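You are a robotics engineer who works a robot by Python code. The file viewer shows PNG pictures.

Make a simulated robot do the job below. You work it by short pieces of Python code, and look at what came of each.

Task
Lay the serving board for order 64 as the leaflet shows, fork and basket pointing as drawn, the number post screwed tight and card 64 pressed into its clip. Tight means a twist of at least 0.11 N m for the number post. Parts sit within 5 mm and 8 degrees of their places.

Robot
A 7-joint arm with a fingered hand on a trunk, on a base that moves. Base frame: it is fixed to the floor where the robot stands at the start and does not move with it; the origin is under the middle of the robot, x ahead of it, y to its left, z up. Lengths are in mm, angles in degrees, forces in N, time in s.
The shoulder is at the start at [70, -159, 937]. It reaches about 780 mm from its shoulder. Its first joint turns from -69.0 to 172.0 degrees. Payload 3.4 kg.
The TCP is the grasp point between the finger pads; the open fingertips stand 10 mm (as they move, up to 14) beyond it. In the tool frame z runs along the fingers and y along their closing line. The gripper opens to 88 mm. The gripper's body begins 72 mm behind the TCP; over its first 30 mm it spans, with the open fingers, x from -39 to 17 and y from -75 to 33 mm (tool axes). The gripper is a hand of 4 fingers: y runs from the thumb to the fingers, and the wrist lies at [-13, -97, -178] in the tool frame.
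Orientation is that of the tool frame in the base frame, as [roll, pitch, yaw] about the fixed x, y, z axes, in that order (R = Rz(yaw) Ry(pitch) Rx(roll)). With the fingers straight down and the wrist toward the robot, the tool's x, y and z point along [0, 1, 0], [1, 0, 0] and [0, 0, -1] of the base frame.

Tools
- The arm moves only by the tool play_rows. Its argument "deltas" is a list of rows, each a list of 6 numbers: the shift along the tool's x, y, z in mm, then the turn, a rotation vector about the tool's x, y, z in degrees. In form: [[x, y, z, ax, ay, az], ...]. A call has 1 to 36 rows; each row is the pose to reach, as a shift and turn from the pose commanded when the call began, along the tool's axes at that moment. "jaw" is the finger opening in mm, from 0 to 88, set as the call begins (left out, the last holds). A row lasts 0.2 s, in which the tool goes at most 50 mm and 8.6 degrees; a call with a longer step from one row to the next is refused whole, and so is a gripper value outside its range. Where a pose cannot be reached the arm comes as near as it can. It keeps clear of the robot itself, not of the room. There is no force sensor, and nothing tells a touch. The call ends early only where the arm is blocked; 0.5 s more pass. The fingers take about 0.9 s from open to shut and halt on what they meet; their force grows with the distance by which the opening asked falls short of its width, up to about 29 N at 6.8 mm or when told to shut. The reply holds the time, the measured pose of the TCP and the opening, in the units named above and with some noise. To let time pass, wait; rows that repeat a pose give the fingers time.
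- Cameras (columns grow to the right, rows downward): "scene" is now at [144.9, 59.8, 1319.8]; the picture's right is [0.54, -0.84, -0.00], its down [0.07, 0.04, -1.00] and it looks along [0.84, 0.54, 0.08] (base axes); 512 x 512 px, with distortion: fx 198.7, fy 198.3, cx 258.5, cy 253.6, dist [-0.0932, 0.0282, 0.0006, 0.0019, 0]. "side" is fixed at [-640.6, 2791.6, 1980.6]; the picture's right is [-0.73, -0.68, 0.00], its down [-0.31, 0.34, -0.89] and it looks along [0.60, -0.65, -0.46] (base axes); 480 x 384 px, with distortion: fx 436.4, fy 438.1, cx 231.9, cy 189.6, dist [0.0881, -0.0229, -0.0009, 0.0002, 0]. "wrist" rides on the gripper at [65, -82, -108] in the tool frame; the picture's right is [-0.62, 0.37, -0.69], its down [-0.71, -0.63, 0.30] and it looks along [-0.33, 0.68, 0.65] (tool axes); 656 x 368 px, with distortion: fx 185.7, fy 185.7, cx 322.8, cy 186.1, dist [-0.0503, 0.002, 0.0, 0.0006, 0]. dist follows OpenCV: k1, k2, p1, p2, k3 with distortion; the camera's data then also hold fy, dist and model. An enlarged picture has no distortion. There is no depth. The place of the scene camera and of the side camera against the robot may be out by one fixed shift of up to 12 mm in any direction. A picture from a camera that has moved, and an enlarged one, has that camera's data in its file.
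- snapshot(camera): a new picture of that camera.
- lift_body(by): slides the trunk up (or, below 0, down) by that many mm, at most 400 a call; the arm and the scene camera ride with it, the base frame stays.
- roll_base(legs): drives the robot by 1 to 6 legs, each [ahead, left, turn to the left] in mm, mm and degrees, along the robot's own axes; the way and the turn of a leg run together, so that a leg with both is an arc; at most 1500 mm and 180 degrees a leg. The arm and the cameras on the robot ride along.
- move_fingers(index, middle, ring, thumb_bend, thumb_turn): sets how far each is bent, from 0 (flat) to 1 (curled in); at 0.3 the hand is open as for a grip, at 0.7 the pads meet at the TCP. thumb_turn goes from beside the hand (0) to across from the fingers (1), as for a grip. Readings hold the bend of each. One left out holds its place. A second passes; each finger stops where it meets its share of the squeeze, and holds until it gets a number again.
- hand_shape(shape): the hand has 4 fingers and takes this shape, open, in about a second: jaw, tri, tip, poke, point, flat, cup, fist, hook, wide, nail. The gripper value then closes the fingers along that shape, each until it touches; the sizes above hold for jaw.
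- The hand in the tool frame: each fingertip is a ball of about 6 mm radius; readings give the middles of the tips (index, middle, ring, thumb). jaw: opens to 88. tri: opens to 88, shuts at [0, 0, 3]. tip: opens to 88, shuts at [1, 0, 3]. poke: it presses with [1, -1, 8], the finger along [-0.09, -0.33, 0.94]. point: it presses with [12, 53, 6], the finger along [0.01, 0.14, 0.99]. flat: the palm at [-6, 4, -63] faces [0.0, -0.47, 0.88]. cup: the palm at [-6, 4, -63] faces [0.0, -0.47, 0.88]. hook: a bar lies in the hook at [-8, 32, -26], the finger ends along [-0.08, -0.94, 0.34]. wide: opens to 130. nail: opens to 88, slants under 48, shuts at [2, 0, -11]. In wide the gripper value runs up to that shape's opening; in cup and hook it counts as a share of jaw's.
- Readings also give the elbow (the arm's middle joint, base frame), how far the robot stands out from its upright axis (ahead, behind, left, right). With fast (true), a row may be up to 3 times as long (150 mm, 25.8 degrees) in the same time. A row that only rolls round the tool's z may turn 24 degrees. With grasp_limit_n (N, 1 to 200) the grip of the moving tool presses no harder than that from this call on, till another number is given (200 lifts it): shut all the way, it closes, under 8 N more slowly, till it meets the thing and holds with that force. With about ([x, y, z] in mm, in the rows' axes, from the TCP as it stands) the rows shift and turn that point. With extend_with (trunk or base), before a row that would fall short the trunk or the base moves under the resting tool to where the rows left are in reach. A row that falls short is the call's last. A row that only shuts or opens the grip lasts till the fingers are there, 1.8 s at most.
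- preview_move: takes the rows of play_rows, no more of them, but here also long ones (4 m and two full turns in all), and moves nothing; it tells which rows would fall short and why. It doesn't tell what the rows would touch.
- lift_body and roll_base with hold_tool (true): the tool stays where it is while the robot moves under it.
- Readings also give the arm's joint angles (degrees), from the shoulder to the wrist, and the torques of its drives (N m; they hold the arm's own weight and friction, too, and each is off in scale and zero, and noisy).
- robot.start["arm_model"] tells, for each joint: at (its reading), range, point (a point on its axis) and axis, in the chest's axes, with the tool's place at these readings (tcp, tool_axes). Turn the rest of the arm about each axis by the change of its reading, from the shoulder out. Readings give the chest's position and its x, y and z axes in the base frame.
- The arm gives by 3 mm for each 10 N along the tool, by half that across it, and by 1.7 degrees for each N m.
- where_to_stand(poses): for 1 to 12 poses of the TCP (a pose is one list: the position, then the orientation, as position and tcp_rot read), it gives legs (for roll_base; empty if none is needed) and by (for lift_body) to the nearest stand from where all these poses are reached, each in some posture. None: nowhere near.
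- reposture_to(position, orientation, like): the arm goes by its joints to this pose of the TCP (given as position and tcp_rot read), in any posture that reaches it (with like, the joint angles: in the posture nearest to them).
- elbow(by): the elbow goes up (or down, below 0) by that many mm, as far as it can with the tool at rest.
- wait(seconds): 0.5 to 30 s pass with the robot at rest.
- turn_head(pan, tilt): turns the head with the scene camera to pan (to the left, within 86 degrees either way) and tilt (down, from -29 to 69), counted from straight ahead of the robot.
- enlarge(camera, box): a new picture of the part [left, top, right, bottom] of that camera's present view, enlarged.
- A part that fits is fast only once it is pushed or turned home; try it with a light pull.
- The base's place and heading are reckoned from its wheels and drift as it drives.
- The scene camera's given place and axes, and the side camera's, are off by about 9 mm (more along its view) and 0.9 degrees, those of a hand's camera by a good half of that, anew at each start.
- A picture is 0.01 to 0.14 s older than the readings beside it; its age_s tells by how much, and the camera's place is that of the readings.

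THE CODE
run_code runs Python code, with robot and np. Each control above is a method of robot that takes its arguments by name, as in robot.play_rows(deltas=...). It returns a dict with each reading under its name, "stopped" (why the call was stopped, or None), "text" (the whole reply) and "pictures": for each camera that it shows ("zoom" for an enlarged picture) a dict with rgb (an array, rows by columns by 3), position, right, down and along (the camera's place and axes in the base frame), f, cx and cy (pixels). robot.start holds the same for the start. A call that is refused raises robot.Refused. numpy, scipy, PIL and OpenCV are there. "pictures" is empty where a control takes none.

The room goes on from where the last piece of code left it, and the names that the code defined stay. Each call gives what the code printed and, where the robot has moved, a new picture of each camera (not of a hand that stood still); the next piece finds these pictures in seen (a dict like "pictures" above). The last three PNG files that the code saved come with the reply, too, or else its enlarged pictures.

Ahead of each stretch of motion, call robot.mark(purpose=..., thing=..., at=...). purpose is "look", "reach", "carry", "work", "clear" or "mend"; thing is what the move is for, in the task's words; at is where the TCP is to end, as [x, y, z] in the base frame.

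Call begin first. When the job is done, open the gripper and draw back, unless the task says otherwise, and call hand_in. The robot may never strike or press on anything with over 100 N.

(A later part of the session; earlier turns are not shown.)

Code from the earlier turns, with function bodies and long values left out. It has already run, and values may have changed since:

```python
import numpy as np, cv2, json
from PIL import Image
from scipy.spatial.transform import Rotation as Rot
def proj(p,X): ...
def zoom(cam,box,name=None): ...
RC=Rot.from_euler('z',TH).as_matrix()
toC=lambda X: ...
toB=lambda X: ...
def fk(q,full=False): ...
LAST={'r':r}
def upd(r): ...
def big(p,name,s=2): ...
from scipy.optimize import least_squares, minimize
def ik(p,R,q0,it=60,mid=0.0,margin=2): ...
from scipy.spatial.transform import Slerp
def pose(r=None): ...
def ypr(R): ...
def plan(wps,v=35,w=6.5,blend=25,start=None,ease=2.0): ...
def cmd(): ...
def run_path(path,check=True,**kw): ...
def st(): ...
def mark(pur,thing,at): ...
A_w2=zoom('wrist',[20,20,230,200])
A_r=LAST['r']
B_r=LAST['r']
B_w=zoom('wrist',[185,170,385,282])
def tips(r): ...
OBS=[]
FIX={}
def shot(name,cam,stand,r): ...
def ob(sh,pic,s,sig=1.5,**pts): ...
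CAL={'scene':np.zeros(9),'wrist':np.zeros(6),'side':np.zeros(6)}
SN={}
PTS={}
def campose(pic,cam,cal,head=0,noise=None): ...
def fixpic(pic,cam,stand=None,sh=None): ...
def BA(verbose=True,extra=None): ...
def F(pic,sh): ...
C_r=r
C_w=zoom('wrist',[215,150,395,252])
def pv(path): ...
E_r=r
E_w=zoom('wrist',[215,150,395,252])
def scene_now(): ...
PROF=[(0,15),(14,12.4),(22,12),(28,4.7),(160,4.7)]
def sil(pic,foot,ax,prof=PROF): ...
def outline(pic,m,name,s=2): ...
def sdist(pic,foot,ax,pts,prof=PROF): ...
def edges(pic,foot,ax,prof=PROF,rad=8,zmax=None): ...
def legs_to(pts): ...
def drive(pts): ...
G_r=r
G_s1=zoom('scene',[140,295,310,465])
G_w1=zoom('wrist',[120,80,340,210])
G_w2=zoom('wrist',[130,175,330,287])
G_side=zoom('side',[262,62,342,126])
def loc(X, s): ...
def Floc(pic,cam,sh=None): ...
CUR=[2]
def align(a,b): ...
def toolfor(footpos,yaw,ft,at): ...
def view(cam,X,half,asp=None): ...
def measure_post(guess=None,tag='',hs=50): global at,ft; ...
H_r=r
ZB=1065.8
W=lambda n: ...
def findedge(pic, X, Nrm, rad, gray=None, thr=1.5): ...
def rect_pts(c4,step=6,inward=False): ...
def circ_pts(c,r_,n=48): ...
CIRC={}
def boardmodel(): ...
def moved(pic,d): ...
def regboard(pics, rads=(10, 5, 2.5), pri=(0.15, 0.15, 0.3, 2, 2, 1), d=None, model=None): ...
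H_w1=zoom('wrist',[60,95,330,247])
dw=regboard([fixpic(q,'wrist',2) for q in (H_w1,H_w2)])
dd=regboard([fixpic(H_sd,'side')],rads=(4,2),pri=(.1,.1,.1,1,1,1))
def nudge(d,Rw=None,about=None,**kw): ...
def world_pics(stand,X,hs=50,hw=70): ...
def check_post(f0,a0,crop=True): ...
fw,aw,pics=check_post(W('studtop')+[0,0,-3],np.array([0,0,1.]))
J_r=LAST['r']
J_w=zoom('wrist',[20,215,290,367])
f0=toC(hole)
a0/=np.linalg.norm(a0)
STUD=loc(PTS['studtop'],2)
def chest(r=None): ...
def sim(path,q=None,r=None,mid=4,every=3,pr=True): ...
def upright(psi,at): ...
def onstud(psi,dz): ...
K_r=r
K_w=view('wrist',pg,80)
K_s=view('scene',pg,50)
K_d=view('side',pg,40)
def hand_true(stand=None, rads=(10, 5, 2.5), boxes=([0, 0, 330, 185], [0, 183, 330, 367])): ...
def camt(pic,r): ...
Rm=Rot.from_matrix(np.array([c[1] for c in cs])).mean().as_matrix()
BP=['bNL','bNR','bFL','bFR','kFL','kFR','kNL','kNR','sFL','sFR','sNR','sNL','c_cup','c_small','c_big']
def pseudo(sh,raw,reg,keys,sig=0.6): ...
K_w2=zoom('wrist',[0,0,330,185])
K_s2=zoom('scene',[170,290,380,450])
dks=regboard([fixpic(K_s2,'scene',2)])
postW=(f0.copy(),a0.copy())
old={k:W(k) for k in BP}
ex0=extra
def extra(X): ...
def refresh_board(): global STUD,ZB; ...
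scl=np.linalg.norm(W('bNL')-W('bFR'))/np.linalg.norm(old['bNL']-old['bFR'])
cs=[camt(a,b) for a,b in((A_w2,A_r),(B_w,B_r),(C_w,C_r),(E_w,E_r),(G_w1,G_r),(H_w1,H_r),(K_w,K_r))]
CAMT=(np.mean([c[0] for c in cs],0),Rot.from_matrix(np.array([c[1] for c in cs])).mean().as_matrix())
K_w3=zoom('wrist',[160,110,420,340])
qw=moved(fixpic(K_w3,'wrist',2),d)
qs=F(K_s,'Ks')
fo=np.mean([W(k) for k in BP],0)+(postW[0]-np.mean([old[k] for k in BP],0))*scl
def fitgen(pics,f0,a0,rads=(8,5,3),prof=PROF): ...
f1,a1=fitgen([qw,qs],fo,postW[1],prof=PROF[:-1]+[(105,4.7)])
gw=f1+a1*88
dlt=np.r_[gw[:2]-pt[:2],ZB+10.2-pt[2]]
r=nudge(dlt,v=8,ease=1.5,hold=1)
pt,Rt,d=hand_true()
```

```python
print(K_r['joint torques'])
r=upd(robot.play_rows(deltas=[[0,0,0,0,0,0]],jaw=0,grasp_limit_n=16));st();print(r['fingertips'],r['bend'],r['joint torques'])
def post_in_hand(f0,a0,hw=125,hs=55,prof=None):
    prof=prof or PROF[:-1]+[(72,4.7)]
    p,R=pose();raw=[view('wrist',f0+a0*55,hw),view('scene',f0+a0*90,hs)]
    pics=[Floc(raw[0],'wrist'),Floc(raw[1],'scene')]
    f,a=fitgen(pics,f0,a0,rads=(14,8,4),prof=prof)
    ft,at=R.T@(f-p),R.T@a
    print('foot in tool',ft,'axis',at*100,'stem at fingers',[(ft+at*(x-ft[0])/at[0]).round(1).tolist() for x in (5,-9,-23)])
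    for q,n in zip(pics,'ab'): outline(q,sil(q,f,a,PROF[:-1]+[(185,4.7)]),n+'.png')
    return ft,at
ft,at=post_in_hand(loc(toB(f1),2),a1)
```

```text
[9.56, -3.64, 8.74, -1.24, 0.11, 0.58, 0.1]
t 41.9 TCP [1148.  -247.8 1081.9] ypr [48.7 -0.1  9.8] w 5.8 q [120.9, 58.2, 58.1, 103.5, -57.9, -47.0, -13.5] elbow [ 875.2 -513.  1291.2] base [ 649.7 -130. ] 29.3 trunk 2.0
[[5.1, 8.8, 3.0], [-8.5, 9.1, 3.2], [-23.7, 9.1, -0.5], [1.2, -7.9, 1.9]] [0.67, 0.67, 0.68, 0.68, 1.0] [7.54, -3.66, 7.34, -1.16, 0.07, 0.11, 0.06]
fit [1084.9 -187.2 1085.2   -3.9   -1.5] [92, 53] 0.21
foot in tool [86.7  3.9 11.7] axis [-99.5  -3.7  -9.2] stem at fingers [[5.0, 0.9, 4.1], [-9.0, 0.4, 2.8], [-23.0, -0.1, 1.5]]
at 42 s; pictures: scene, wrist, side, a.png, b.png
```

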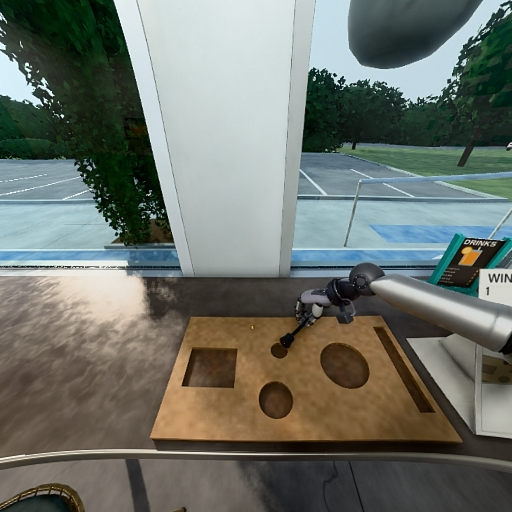

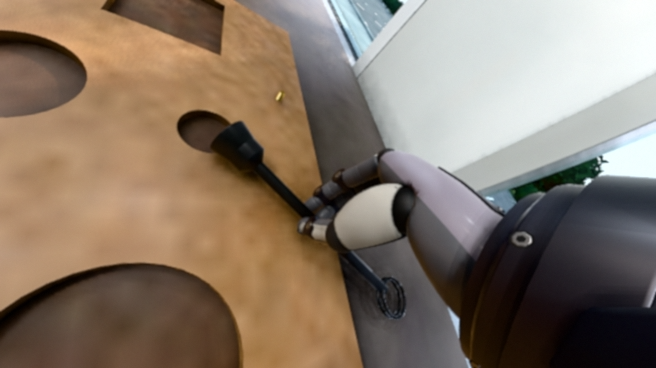

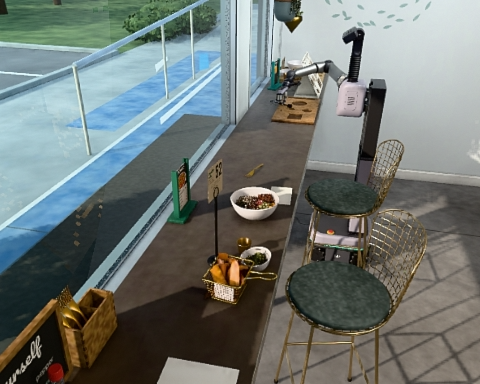

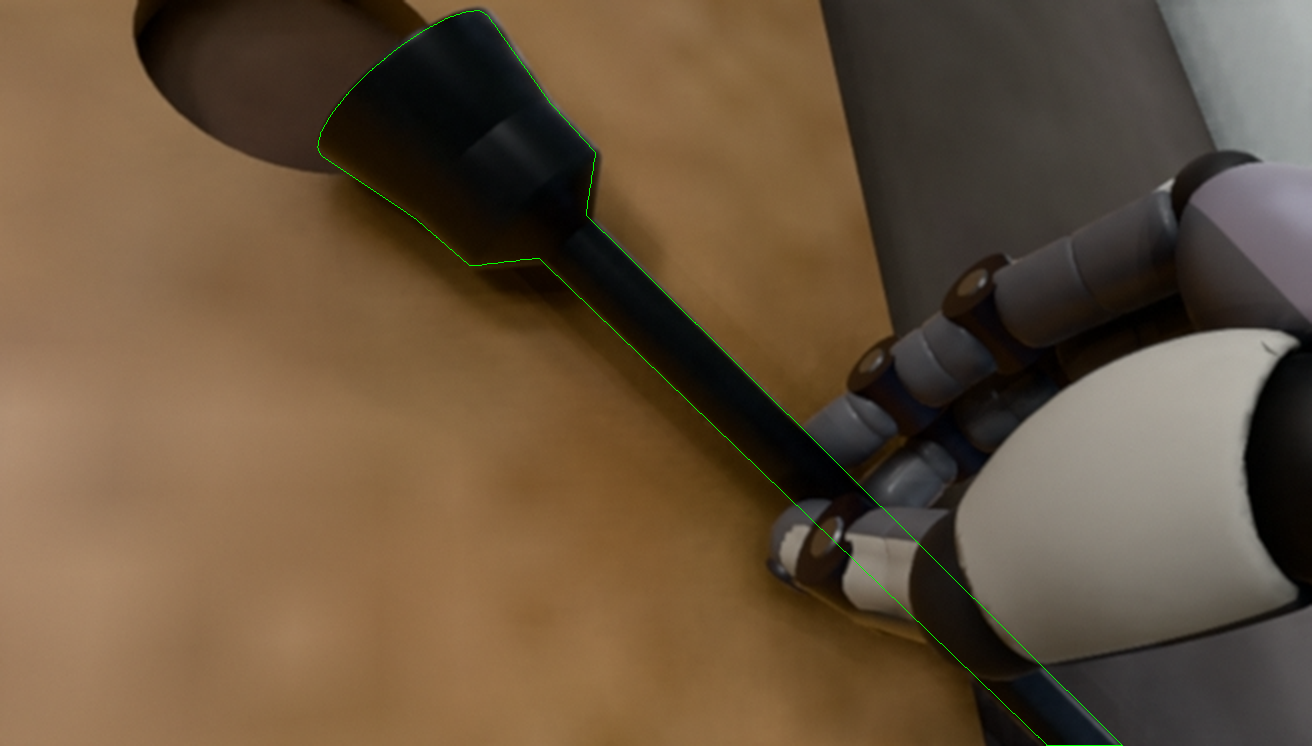

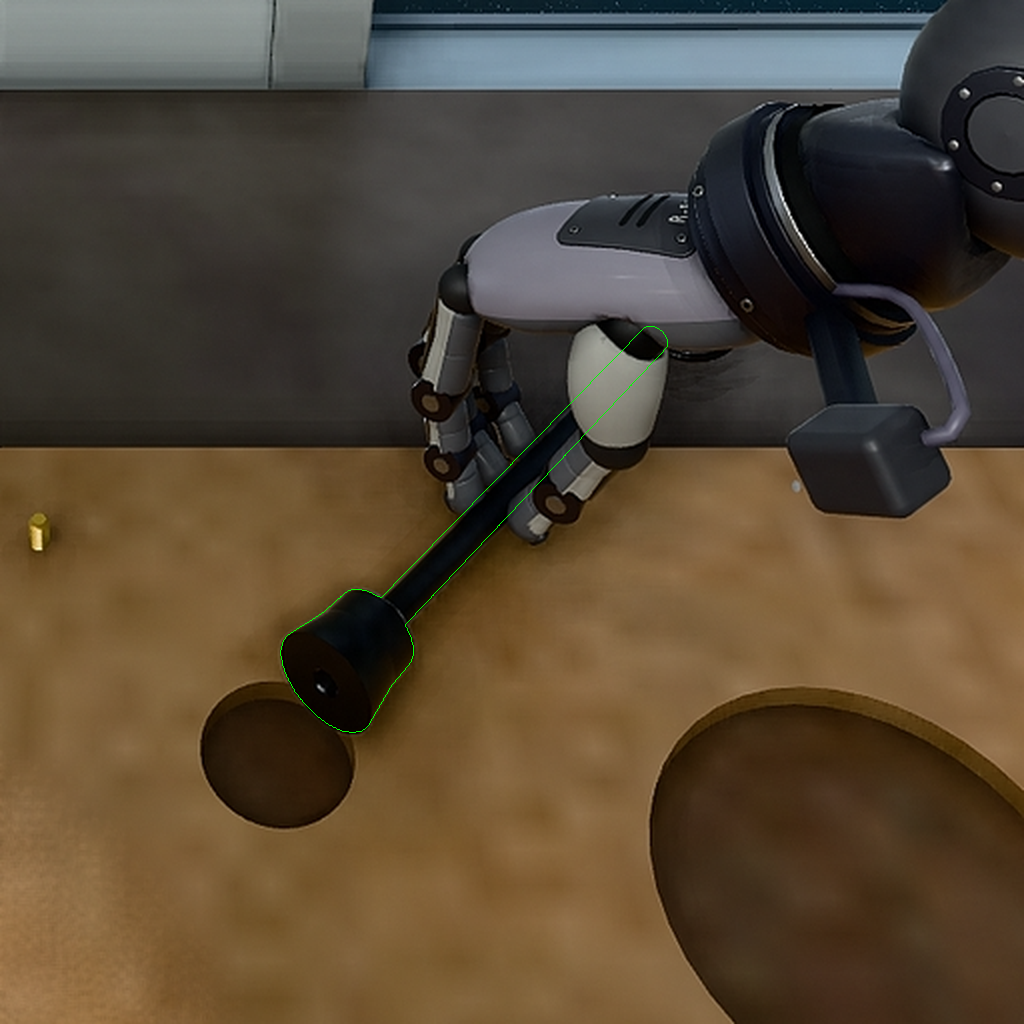

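```python
r=nudge([0,0,27],v=8,ease=1.5);print(r['fingertips'],r['joint torques'])
p,R=pose();ft,at=post_in_hand(p+R@ft,R@at)
```

```text
t 43.3 TCP [1149.7 -247.9 1107.6] ypr [48.6  0.1  9.9] w 4.8 q [123.4, 57.8, 60.0, 102.2, -56.2, -51.1, -12.7] elbow [ 871.8 -512.3 1295.9] base [ 649.7 -130. ] 29.3 trunk 2.0
[[6.7, 9.0, 2.4], [-8.5, 9.1, 3.2], [-22.7, 7.9, 0.1], [1.2, -7.9, 1.9]] [9.73, -3.63, 9.61, -1.32, 0.26, 0.49, 0.1]
fit [1087.9 -185.1 1107.1   -5.9    0.8] [119, 55] 0.32
foot in tool [86.5  6.2 15.6] axis [-98.8  -7.2 -13.9] stem at fingers [[5.0, 0.3, 4.1], [-9.0, -0.7, 2.1], [-23.0, -1.8, 0.1]]
at 43 s; pictures: scene, wrist, side, a.png, b.png
```

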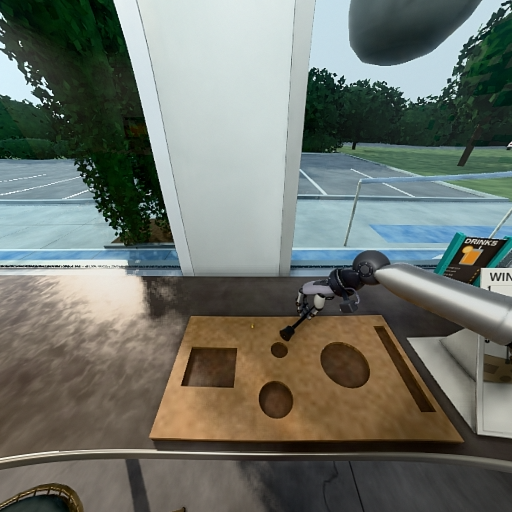

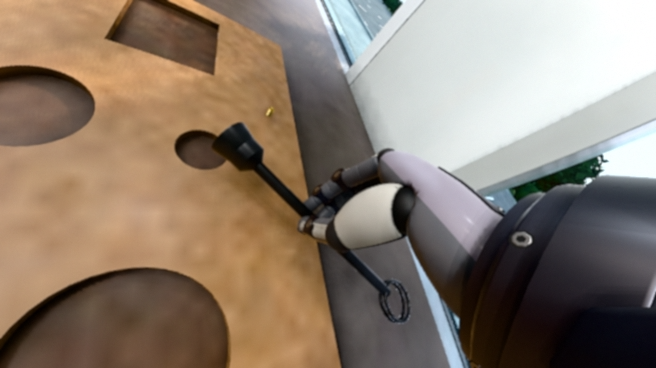

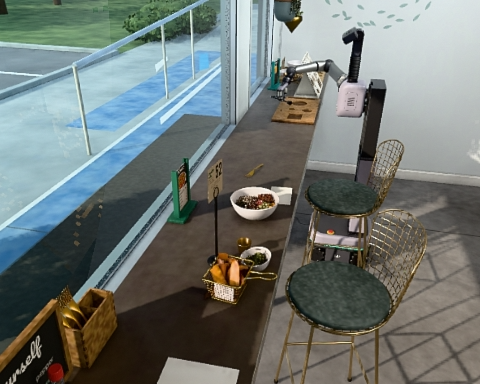

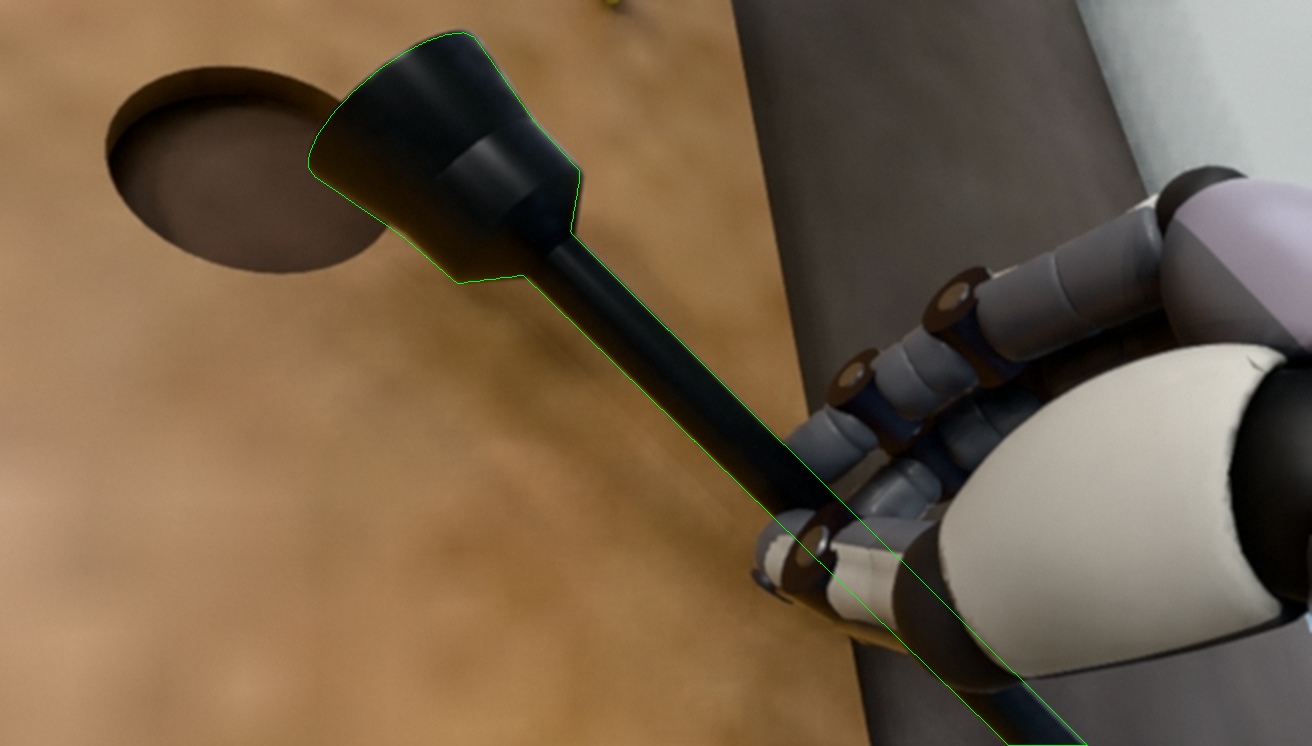

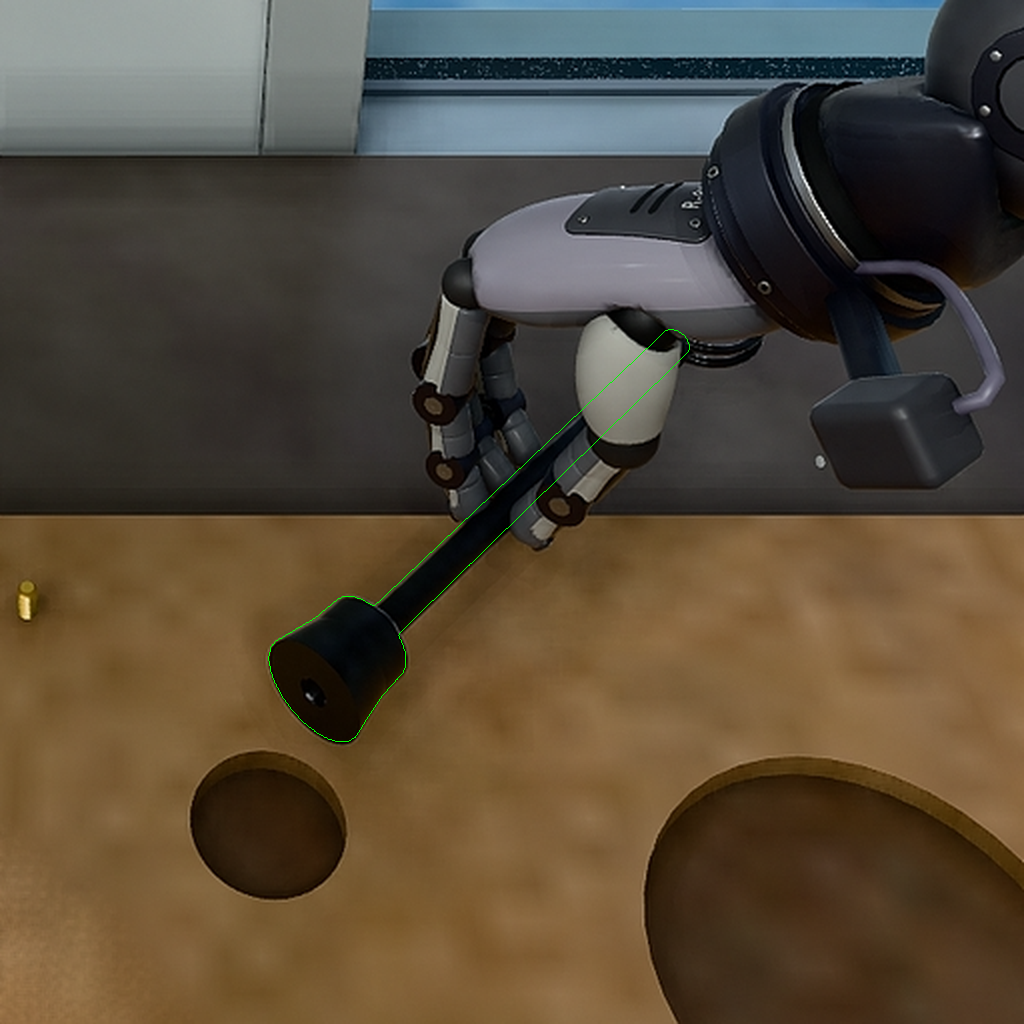

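```python
def q2pose(q,r=None):
    c,Rh=chest(r);p,R,pts,_=fk(q,True);return toC(c+Rh@p),RC.T@Rh@R,toC(c+pts@Rh.T)
def pose2q(p,R,q0,mid=0,it=60):
    c,Rh=chest();return ik(Rh.T@(toB(p)-c),Rh.T@RC@R,q0,it=it,mid=mid)
qa=np.array(LAST['r']['joint angles'])
for psi in (10,0,-10,-30,-45,-60):
    qb,e,_=pose2q(*onstud(psi,14),[130,45,42,132,-40,35,-115],mid=3);print(psi,qb.round(),round(e,2),q2pose(qb)[2][3].round())
def clear(p,R):
    f=p+R@ft;a=R@at
    return dict(foot=round(f[2]-15*np.sqrt(max(0,1-a[2]**2))-ZB),ring=round((f+a*208)[2]-19-ZB),cam=round((p+R@[61,-84,-110])[2]-20-ZB))
def jpath(qa,qb,pb,n,bump=0):
    p0,R0c=cmd();pa,Ra,_=q2pose(qa);pq,Rq,_=q2pose(qb);out=[]
    for i in range(1,n+1):
        t=i/n;s=t-np.sin(2*np.pi*t)/(2*np.pi)*0.7
        p,R,pts=q2pose(qa+(qb-qa)*s)
        dR=Rot.from_rotvec(Rot.from_matrix(R0c@Ra.T).as_rotvec()*(1-s)+Rot.from_matrix(pb[1]@Rq.T).as_rotvec()*s).as_matrix()
        out.append((p+(p0-pa)*(1-s)+(pb[0]-pq)*s+[0,0,bump*np.sin(np.pi*s)],dR@R))
    return out
pb=onstud(0,14);qb,e,_=pose2q(*pb,[130,45,42,132,-40,35,-115],mid=3)
path=jpath(qa,qb,pb,26,bump=25)
for i,(p,R) in enumerate(path):
    if i%2==1: print(i,p.round(),clear(p,R),(R@at).round(2).tolist())
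_=sim(path)
print(pv(path));print(pv(path+[onstud(p_,-3) for p_ in (0,-10,-20,-30,-40,-50,-60,-70)]))
```

```text
10 [ 145.   39.   35.  136.  -24.   33. -123.] 0.0 [ 873. -454. 1385.]
0 [ 147.   30.   36.  139.   -7.   46. -127.] 0.0 [ 879. -416. 1410.]
-10 [ 147.   22.   41.  139.    8.   58. -129.] 0.0 [ 885. -377. 1425.]
-30 [ 144.    9.   50.  132.   36.   76. -131.] 0.0 [ 901. -310. 1429.]
-45 [ 141.    1.   55.  122.   51.   87. -133.] 0.0 [ 913. -269. 1419.]
-60 [ 130.   51.   45.  132.  -11.   35. -115.] 227.36 [ 885. -493. 1321.]
1 [1148. -238. 1112.] {'foot': 26, 'ring': 19, 'cam': 138} [0.73, -0.68, -0.01]
3 [1148. -222. 1119.] {'foot': 30, 'ring': 31, 'cam': 138} [0.78, -0.63, 0.02]
5 [1148. -198. 1130.] {'foot': 35, 'ring': 49, 'cam': 137} [0.82, -0.56, 0.09]
7 [1146. -167. 1145.] {'foot': 41, 'ring': 77, 'cam': 135} [0.86, -0.47, 0.2]
9 [1142. -132. 1162.] {'foot': 46, 'ring': 113, 'cam': 129} [0.86, -0.38, 0.35]
11 [1139. -101. 1178.] {'foot': 47, 'ring': 150, 'cam': 119} [0.79, -0.32, 0.52]
13 [1136.  -81. 1188.] {'foot': 45, 'ring': 180, 'cam': 106} [0.66, -0.29, 0.69]
15 [1136.  -74. 1191.] {'foot': 39, 'ring': 200, 'cam': 90} [0.5, -0.26, 0.83]
17 [1137.  -78. 1189.] {'foot': 32, 'ring': 210, 'cam': 76} [0.33, -0.21, 0.92]
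19 [1138.  -87. 1186.] {'foot': 27, 'ring': 214, 'cam': 65} [0.19, -0.15, 0.97]
21 [1138.  -96. 1184.] {'foot': 25, 'ring': 214, 'cam': 59} [0.1, -0.08, 0.99]
23 [1138. -104. 1182.] {'foot': 24, 'ring': 214, 'cam': 55} [0.04, -0.04, 1.0]
25 [1137. -109. 1181.] {'foot': 24, 'ring': 213, 'cam': 53} [0.0, 0.0, 1.0]
0 [123.  58.  61. 103. -56. -50. -14.] 0.0 el [ 874. -513. 1294.] wr [1115. -347. 1281.]
3 [122.  57.  63. 104. -56. -47. -18.] 0.0 el [ 877. -511. 1293.] wr [1110. -332. 1285.]
6 [120.  56.  68. 107. -56. -41. -25.] 0.0 el [ 884. -507. 1292.] wr [1099. -307. 1290.]
9 [118.  54.  72. 113. -59. -31. -33.] 0.0 el [ 892. -500. 1293.] wr [1078. -273. 1294.]
12 [123.  51.  67. 119. -77. -16. -29.] 0.0 el [ 895. -489. 1311.] wr [1049. -240. 1288.]
15 [ 113.   51.   77.  127. -132.  -21.    6.] 0.0 el [ 907. -490. 1285.] wr [1017. -218. 1270.]
18 [ 103.   52.   85.  133. -152.  -34.    5.] 0.0 el [ 915. -491. 1253.] wr [ 991. -208. 1250.]
21 [  97.   52.   88.  136. -161.  -44.   -1.] 0.0 el [ 916. -493. 1235.] wr [ 974. -205. 1235.]
24 [  83.   52.  100.  138. -162.  -50.  -13.] 0.0 el [ 917. -492. 1195.] wr [ 966. -204. 1227.]
25 [  78.   51.  105.  139. -162.  -52.  -18.] 0.0 el [ 917. -490. 1178.] wr [ 964. -204. 1225.]
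every row is in reach
every row is in reach
at 43 s; pictures: scene, wrist, side
```

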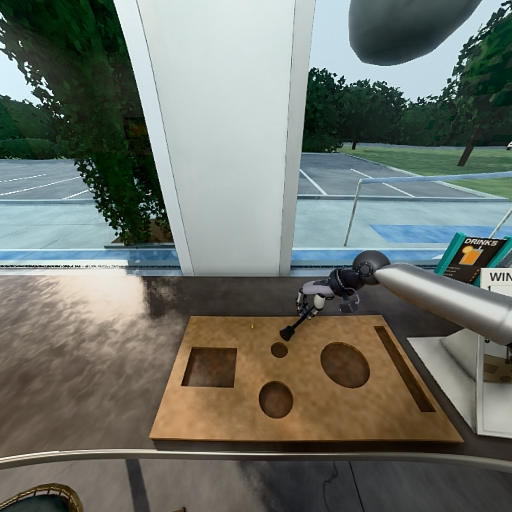

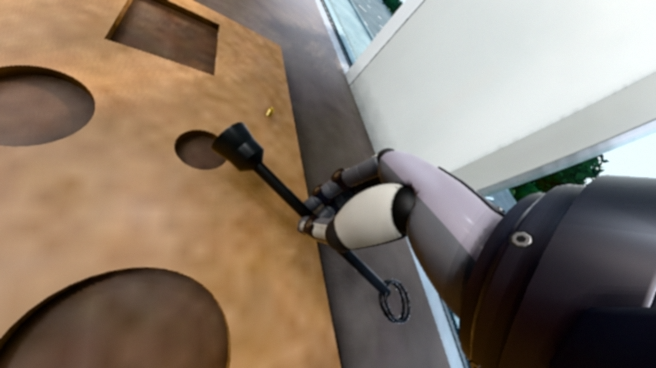

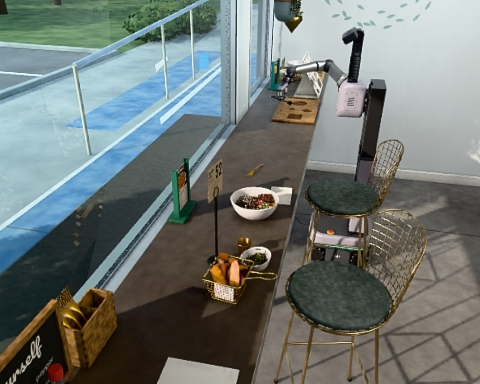

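```python
p0,R0c=cmd()
pb=onstud(-25,12)
sl=Slerp([0,1],Rot.from_matrix([R0c,pb[1]]))
f_a=p0+R0c@ft;f_b=STUD+[0,0,12]
def mid_(s,zb):
    R=sl(s).as_matrix();f=f_a+(f_b-f_a)*s+[0,0,zb];return f-R@ft,R
path=plan([mid_(.25,8),mid_(.5,12),mid_(.75,12),mid_(.92,8),pb],v=20,w=5.5,blend=15,start=cmd(),ease=3)
for i,(p,R) in enumerate(path):
    if i%3==1: print(i,p.round(),clear(p,R),(R@at).round(2).tolist())
tail=[onstud(p_,-3) for p_ in (-25,-35,-45,-55,-65,-75,-85)]
_=sim(path+tail,every=2)
print(pv(path));print(pv(path+tail))
```

```text
1 [1150. -244. 1113.] {'foot': 23, 'ring': 25, 'cam': 140} [0.71, -0.71, 0.03]
4 [1157. -227. 1137.] {'foot': 26, 'ring': 79, 'cam': 146} [0.71, -0.65, 0.27]
7 [1160. -206. 1158.] {'foot': 28, 'ring': 130, 'cam': 143} [0.65, -0.56, 0.52]
10 [1160. -182. 1176.] {'foot': 31, 'ring': 173, 'cam': 133} [0.53, -0.43, 0.73]
13 [1154. -156. 1186.] {'foot': 31, 'ring': 202, 'cam': 112} [0.37, -0.29, 0.88]
16 [1146. -130. 1188.] {'foot': 30, 'ring': 217, 'cam': 84} [0.18, -0.13, 0.98]
19 [1138. -109. 1180.] {'foot': 23, 'ring': 212, 'cam': 54} [0.01, -0.01, 1.0]
0 [124.  58.  60. 103. -57. -51. -12.] 0.0 el [ 873. -513. 1295.] wr [1115. -347. 1282.]
2 [127.  57.  60. 106. -63. -49.  -9.] 0.0 el [ 872. -509. 1306.] wr [1103. -328. 1296.]
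4 [131.  54.  59. 110. -73. -47.  -4.] 0.0 el [ 872. -501. 1322.] wr [1085. -300. 1312.]
6 [135.  51.  58. 114. -84. -46.   3.] 0.0 el [ 873. -492. 1339.] wr [1065. -271. 1322.]
8 [137.  48.  58. 119. -96. -46.  11.] 0.0 el [ 874. -481. 1353.] wr [1042. -242. 1324.]
10 [ 139.   44.   58.  123. -109.  -49.   18.] 0.0 el [ 879. -467. 1365.] wr [1021. -214. 1320.]
12 [ 138.   40.   59.  127. -121.  -53.   25.] 0.0 el [ 887. -451. 1374.] wr [ 998. -188. 1308.]
14 [ 138.   36.   60.  130. -132.  -60.   30.] 0.0 el [ 897. -432. 1382.] wr [ 978. -164. 1291.]
16 [ 136.   30.   60.  132. -142.  -67.   34.] 0.0 el [ 911. -406. 1387.] wr [ 959. -143. 1266.]
18 [ 135.   23.   57.  134. -151.  -75.   37.] 0.0 el [ 924. -375. 1391.] wr [ 945. -126. 1236.]
20 [ 135.   19.   55.  134. -153.  -77.   39.] 0.0 el [ 927. -359. 1394.] wr [ 940. -120. 1223.]
22 [ 133.   10.   56.  129. -145.  -87.   43.] 0.0 el [ 938. -315. 1392.] wr [ 941.  -85. 1208.]
24 [ 131.   -2.   59.  114. -126.  -99.   45.] 0.0 el [ 943. -253. 1384.] wr [ 961.  -19. 1208.]
26 [ 128.  -13.   56.   94. -111. -107.   44.] 0.0 el [ 942. -203. 1366.] wr [1003.   37. 1208.]
27 [ 126.  -18.   54.   83. -105. -110.   42.] 0.0 el [ 942. -181. 1352.] wr [1031.   59. 1208.]
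every row is in reach
every row is in reach
at 43 s; pictures: scene, wrist, side
```

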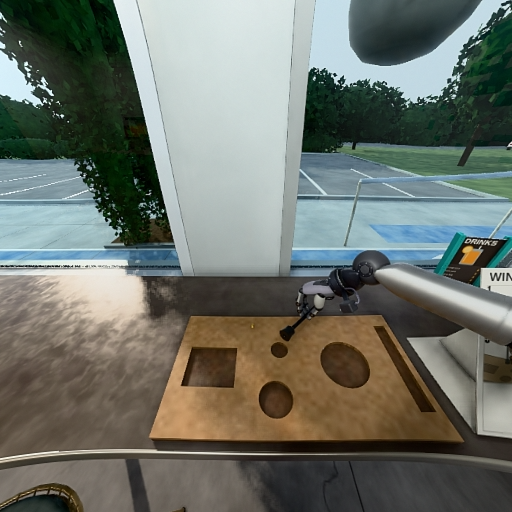

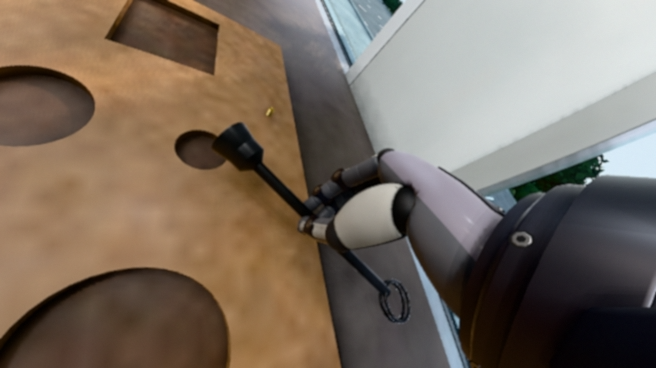

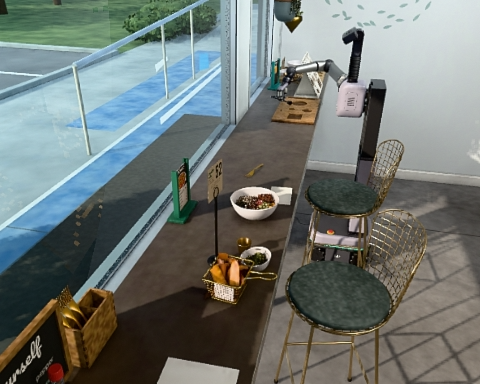

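```python
mark('mend','number post',pb[0])
r=run_path(path);st();print(r['fingertips'])
p,R=pose()
raw=[view('wrist',STUD+[0,0,45],125),view('scene',STUD+[0,0,90],55),view('side',STUD+[0,0,80],40)]
for q,c,n in zip(raw,('wrist','scene','side'),'abc'): outline(Floc(q,c),sil(Floc(q,c),p+R@ft,R@at,PROF[:-1]+[(185,4.7)]),n+'.png')
```

```text
t 48.1 TCP [1137.7 -106.3 1178.4] ypr [ 65.6   4.  -82. ] w 4.4 q [137.1, 17.3, 53.3, 134.1, -153.3, -76.3, 41.6] elbow [ 920.  -348.3 1405.8] base [ 649.7 -130. ] 29.3 trunk 2.0
[[5.3, 8.8, 2.7], [-8.5, 9.1, 3.2], [-22.7, 7.5, 0.0], [1.2, -7.9, 1.9]]
at 48 s; pictures: scene, wrist, side, a.png, b.png, c.png
```

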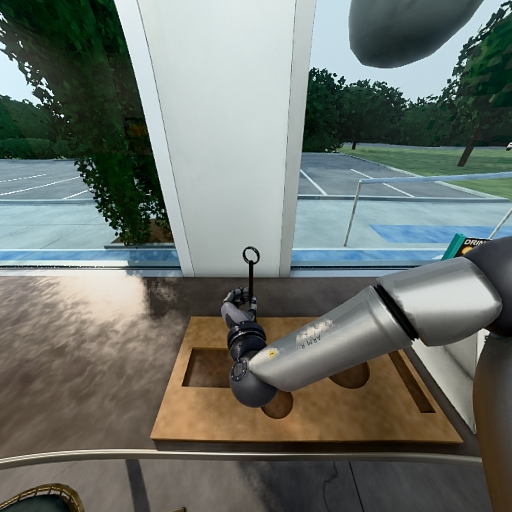

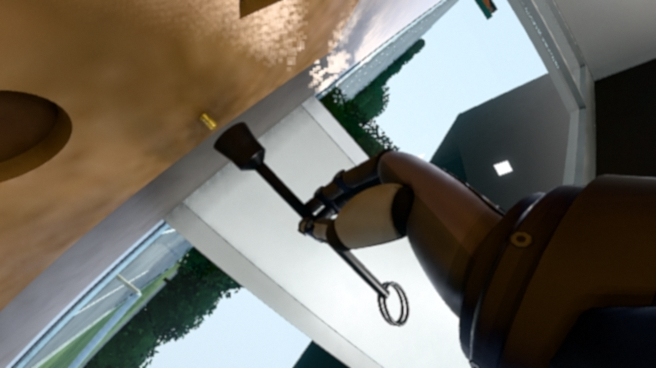

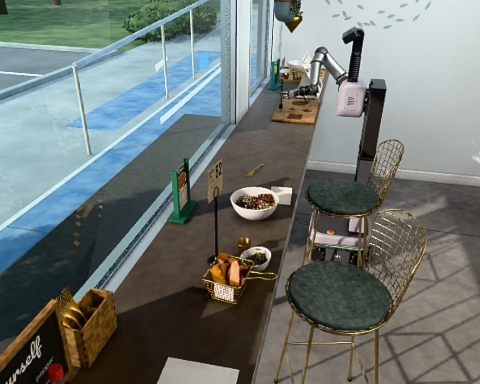

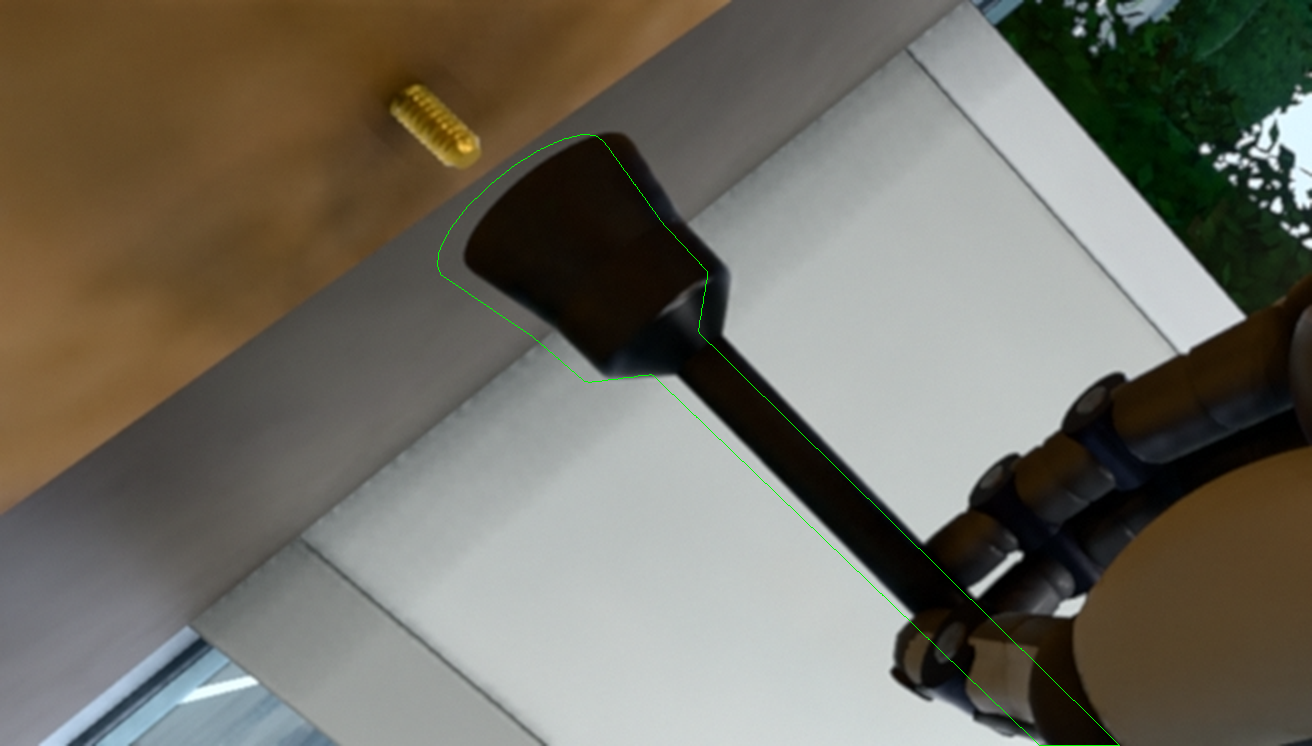

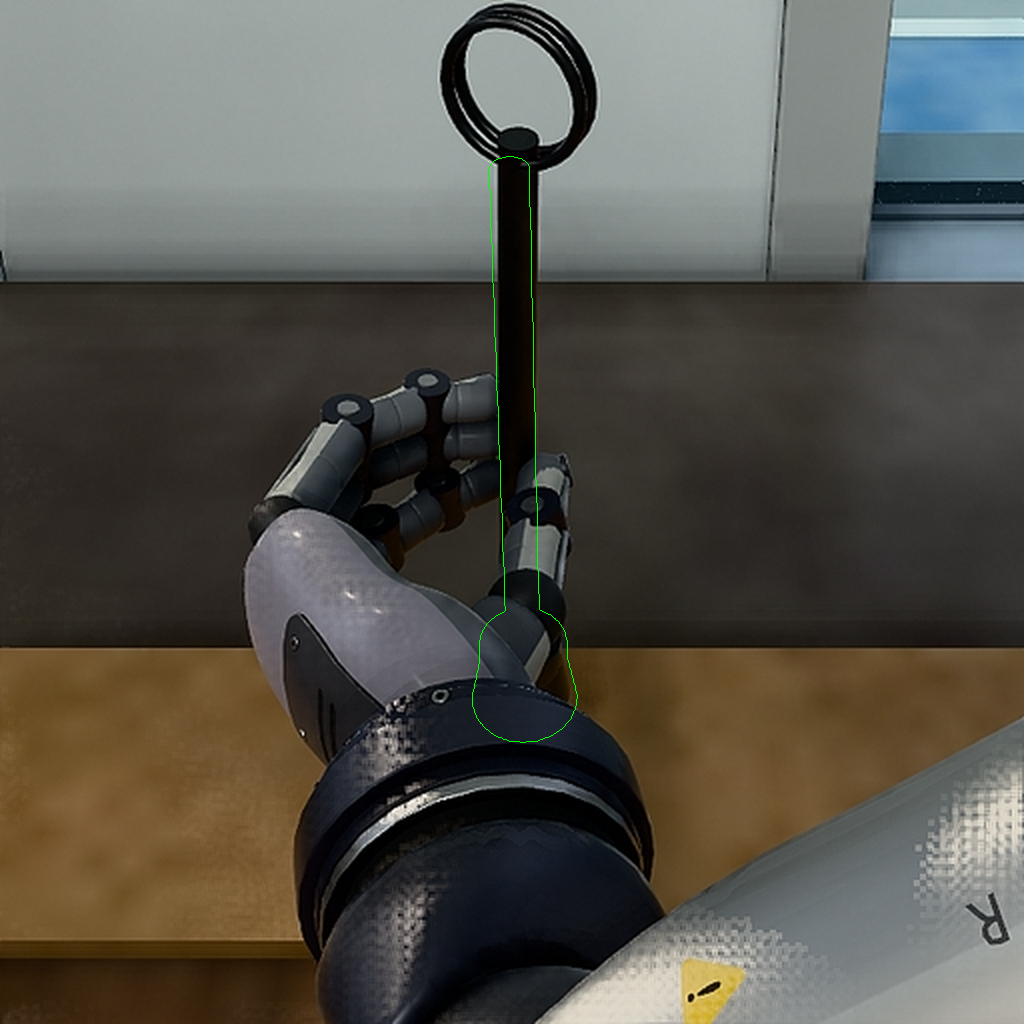

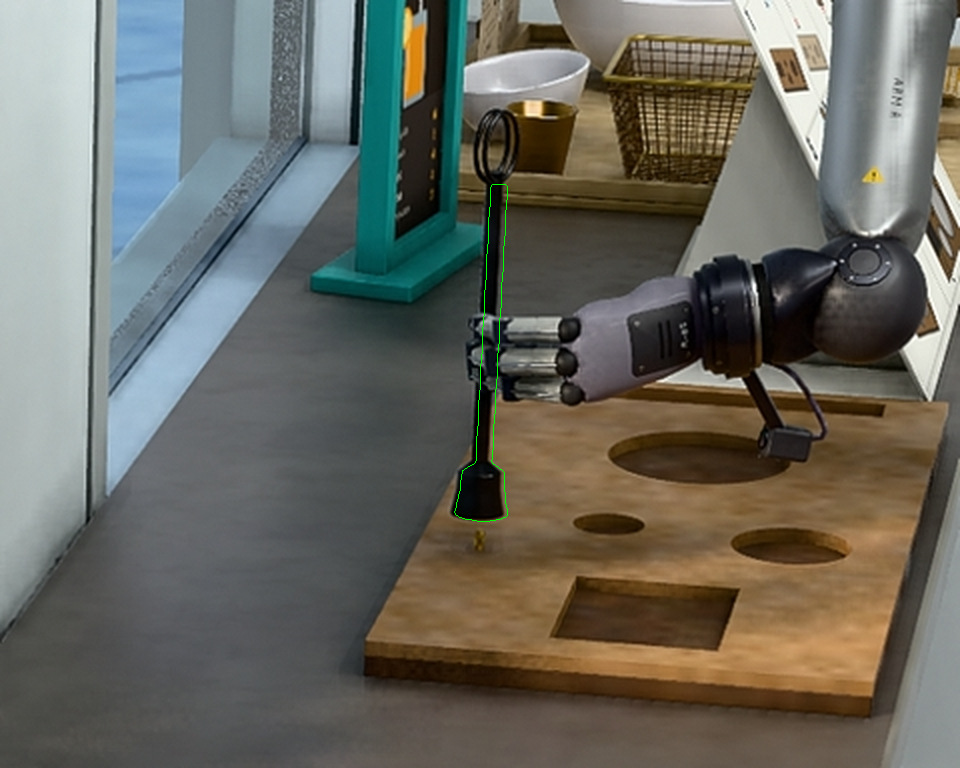

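```python
sdz=zoom('side',[262,62,342,126]);dd=regboard([fixpic(sdz,'side')],rads=(4,2),pri=(.1,.1,.1,5,5,5))
def side_w(X): return moved(fixpic(view('side',X,40),'side'),dd)
def stud_px(q,name=None):
    # gold blob near the predicted stud: returns centroid & predicted centroid
    im=q['rgb'].astype(float);m=sil(q,W('studtop')-[0,0,W('studtop')[2]-ZB],np.array([0,0,1.]),[(0,2.9),(W('studtop')[2]-ZB-1,2.9),(W('studtop')[2]-ZB,2)])
    return m
def meas_side(f0,a0,names='abc',dw0=None):
    ws=[fixpic(zoom('wrist',b),'wrist',2) for b in ([0,0,330,185],[0,150,330,335])]
    w1=fixpic(view('wrist',STUD+[0,0,35],90),'wrist',2)
    dw=regboard(ws,rads=(8,4,2.5),pri=(.15,.15,.2,1.5,1.5,1.5),d=dw0)
    s1=fixpic(view('scene',STUD+[0,0,90],55),'scene',2);s2=fixpic(zoom('scene',[140,290,470,460]),'scene',2);ds=regboard([s2],rads=(3,2))
    pics=[moved(w1,dw),moved(s1,ds),side_w(STUD+[0,0,80])]
    x=np.r_[f0,a0[:2]/a0[2]*100]
    lo=PROF[:-1]+[(72,4.7)];hi=[(118,4.7),(190,4.7)]
    for rad in (14,7,3):
        A=lambda y:np.r_[y[3:],100]
        jobs=[(pics[0],lo,1),(pics[2],lo,.7)]
        E=[edges(p,x[:3],A(x),pr,rad if p is pics[0] else 3) for p,pr,w in jobs]
        # upper stem: side edges only
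        for p in pics[1:]:
            e=edges(p,x[:3],A(x),hi,min(rad,6));b=proj(p,toB(x[:3]+A(x)/100*118))[0]
            e=e[np.linalg.norm(e-b,axis=1)>12] if len(e) else e
            if len(e): jobs.append((p,hi,.7));E.append(e)
        f=lambda y:np.concatenate([sdist(p,y[:3],A(y),e,pr)*np.linalg.norm(toC(p['position'])-y[:3])/p['f']*w for (p,pr,w),e in zip(jobs,E)])
        res=least_squares(lambda dd_:f(x+dd_-1),np.ones(5),loss='cauchy',f_scale=0.4,diff_step=0.05);x=x+res.x-1
    a=np.r_[x[3:],100];a/=np.linalg.norm(a)
    print('foot-stud',x[:3]-W('studtop'),'tilt deg',np.degrees(a[:2]),[len(e) for e in E],np.median(abs(res.fun)).round(2))
    for q,n in zip(pics,names):
        outline(q,np.maximum(sil(q,x[:3],a,PROF[:-1]+[(192,4.7)]),stud_px(q)),n+'.png')
        if n=='c':
            im=np.array(Image.open('c.png'));u,v=np.round((proj(q,PTS['studtop'])[0]+.5)*2-.5).astype(int)
            Image.fromarray(cv2.resize(im[v-130:v+50,u-90:u+90],None,fx=4,fy=4,interpolation=cv2.INTER_CUBIC)).save('c.png')
    return x[:3],a,pics,dw
fw,aw,pics,dw=meas_side(W('studtop')+[1,1,12],np.array([0,0,1.]))
```

```text
reg [-0.15, -0.02, 0.05, -0.54, -1.74, -8.06] 233 med 0.22
reg [-0.15, 0.08, 0.03, 1.07, -0.27, -0.22] 59 med 0.02
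reg [0.06, 0.02, 0.05, 0.08, -1.02, -0.39] 226 med 0.16
foot-stud [ 2.1  4.4 12.1] tilt deg [ 0.1 -1.7] [158, 26, 44, 14] 0.15
at 48 s; pictures: a.png, b.png, c.png
```

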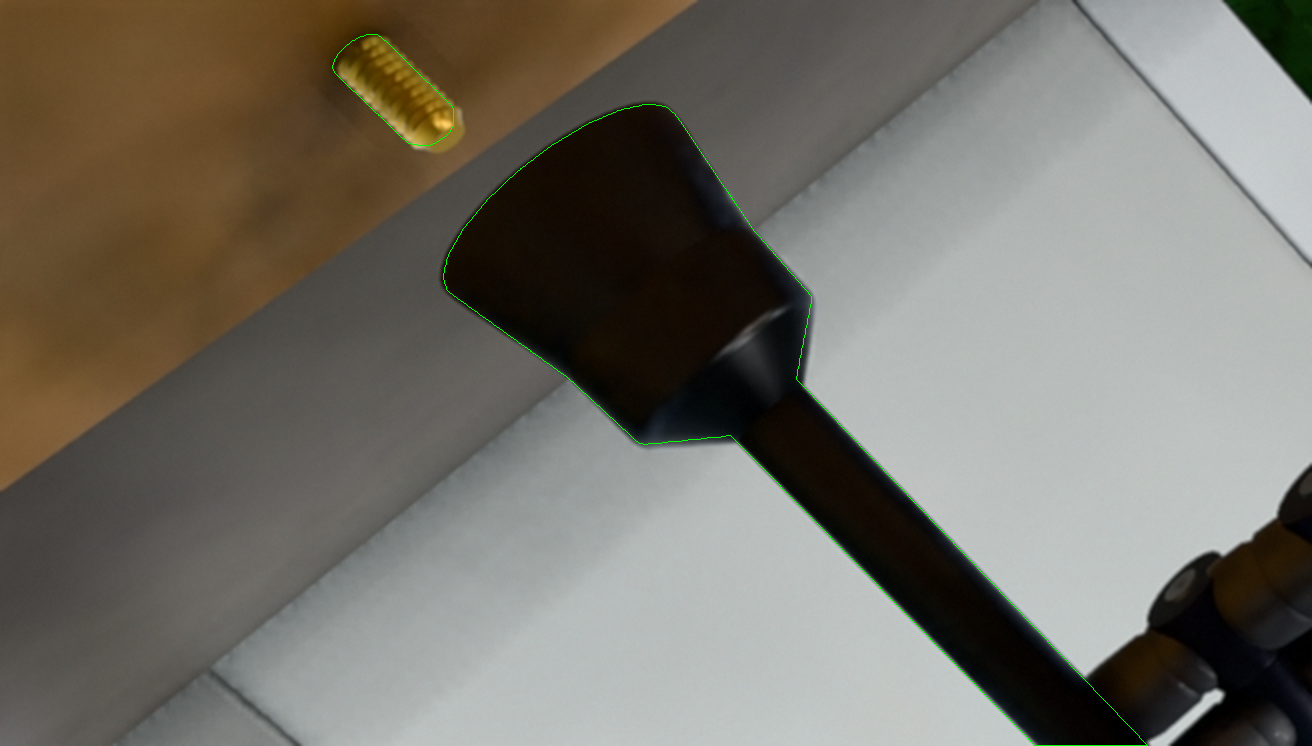

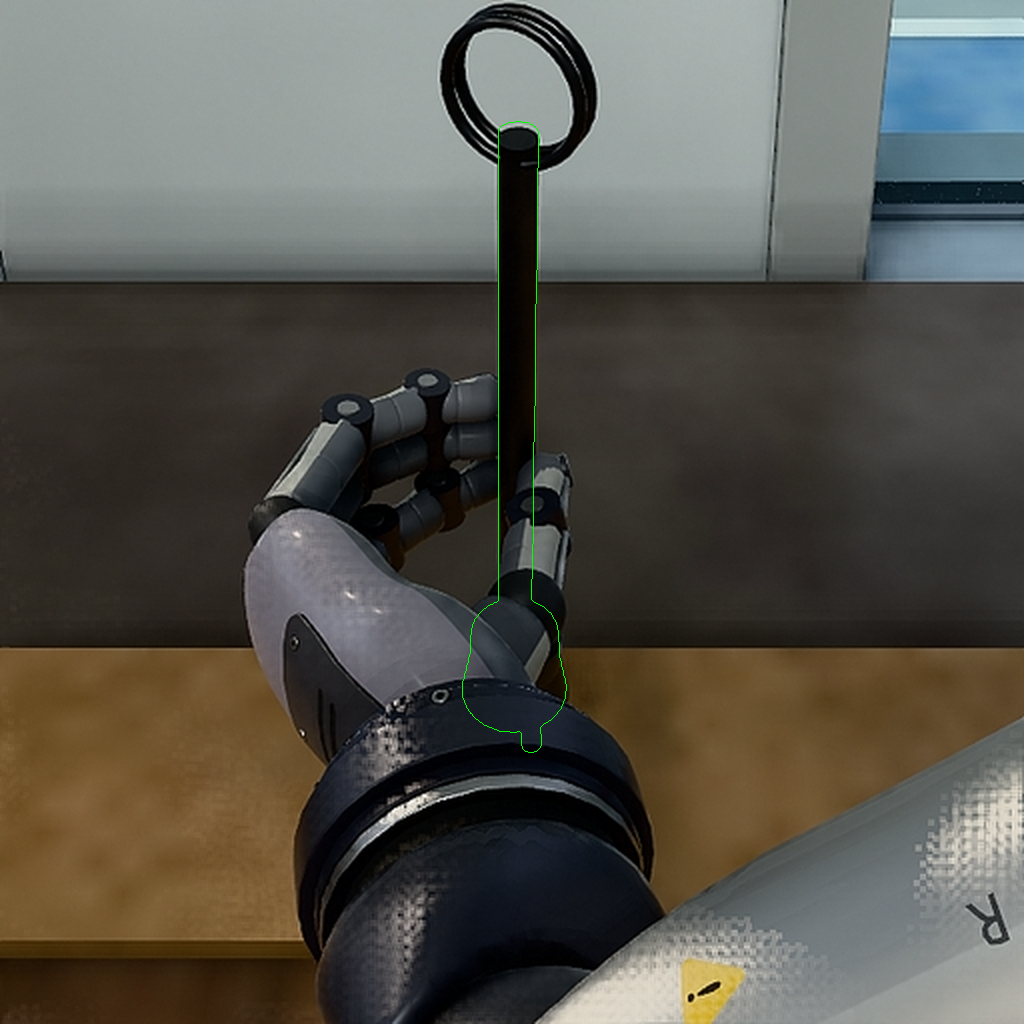

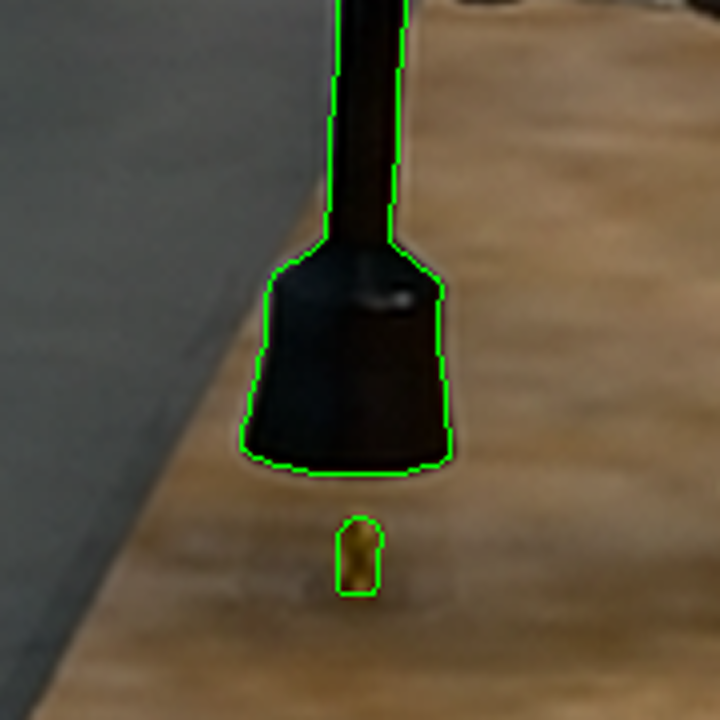

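```python
PTS['studtop'][2]=ZB+11.0;STUD=loc(PTS['studtop'],2)
pc,Rc=cmd();off=fw-W('studtop')
r=nudge([-off[0],-off[1],2-off[2]],align(aw,[0,0,1]),about=pc+Rc@ft,v=4,w=1,ease=1,hold=1)
fw,aw,pics,dw=meas_side(W('studtop')+[0,0,2],np.array([0,0,1.]),dw0=dw);print(r['joint torques'])
```

```text
t 49.5 TCP [1135.3 -107.7 1168.9] ypr [ 65.7   5.8 -82.6] w 4.4 q [136.4, 16.2, 52.2, 134.4, -153.9, -77.2, 41.5] elbow [ 925.2 -344.7 1404. ] base [ 649.7 -130. ] 29.3 trunk 2.0
reg [-0.07, 0.15, 0.01, 0.99, 0.44, -0.44] 60 med 0.04
reg [0.02, 0.01, 0.05, -0.01, -0.62, -0.36] 231 med 0.21
foot-stud [ 0.1 -0.2  1.3] tilt deg [0.5 0.3] [164, 27, 43, 14] 0.21
[7.84, 0.79, 5.59, -2.3, -0.61, -0.58, 0.06]
at 49 s; pictures: scene, wrist, side, a.png, b.png, c.png
```

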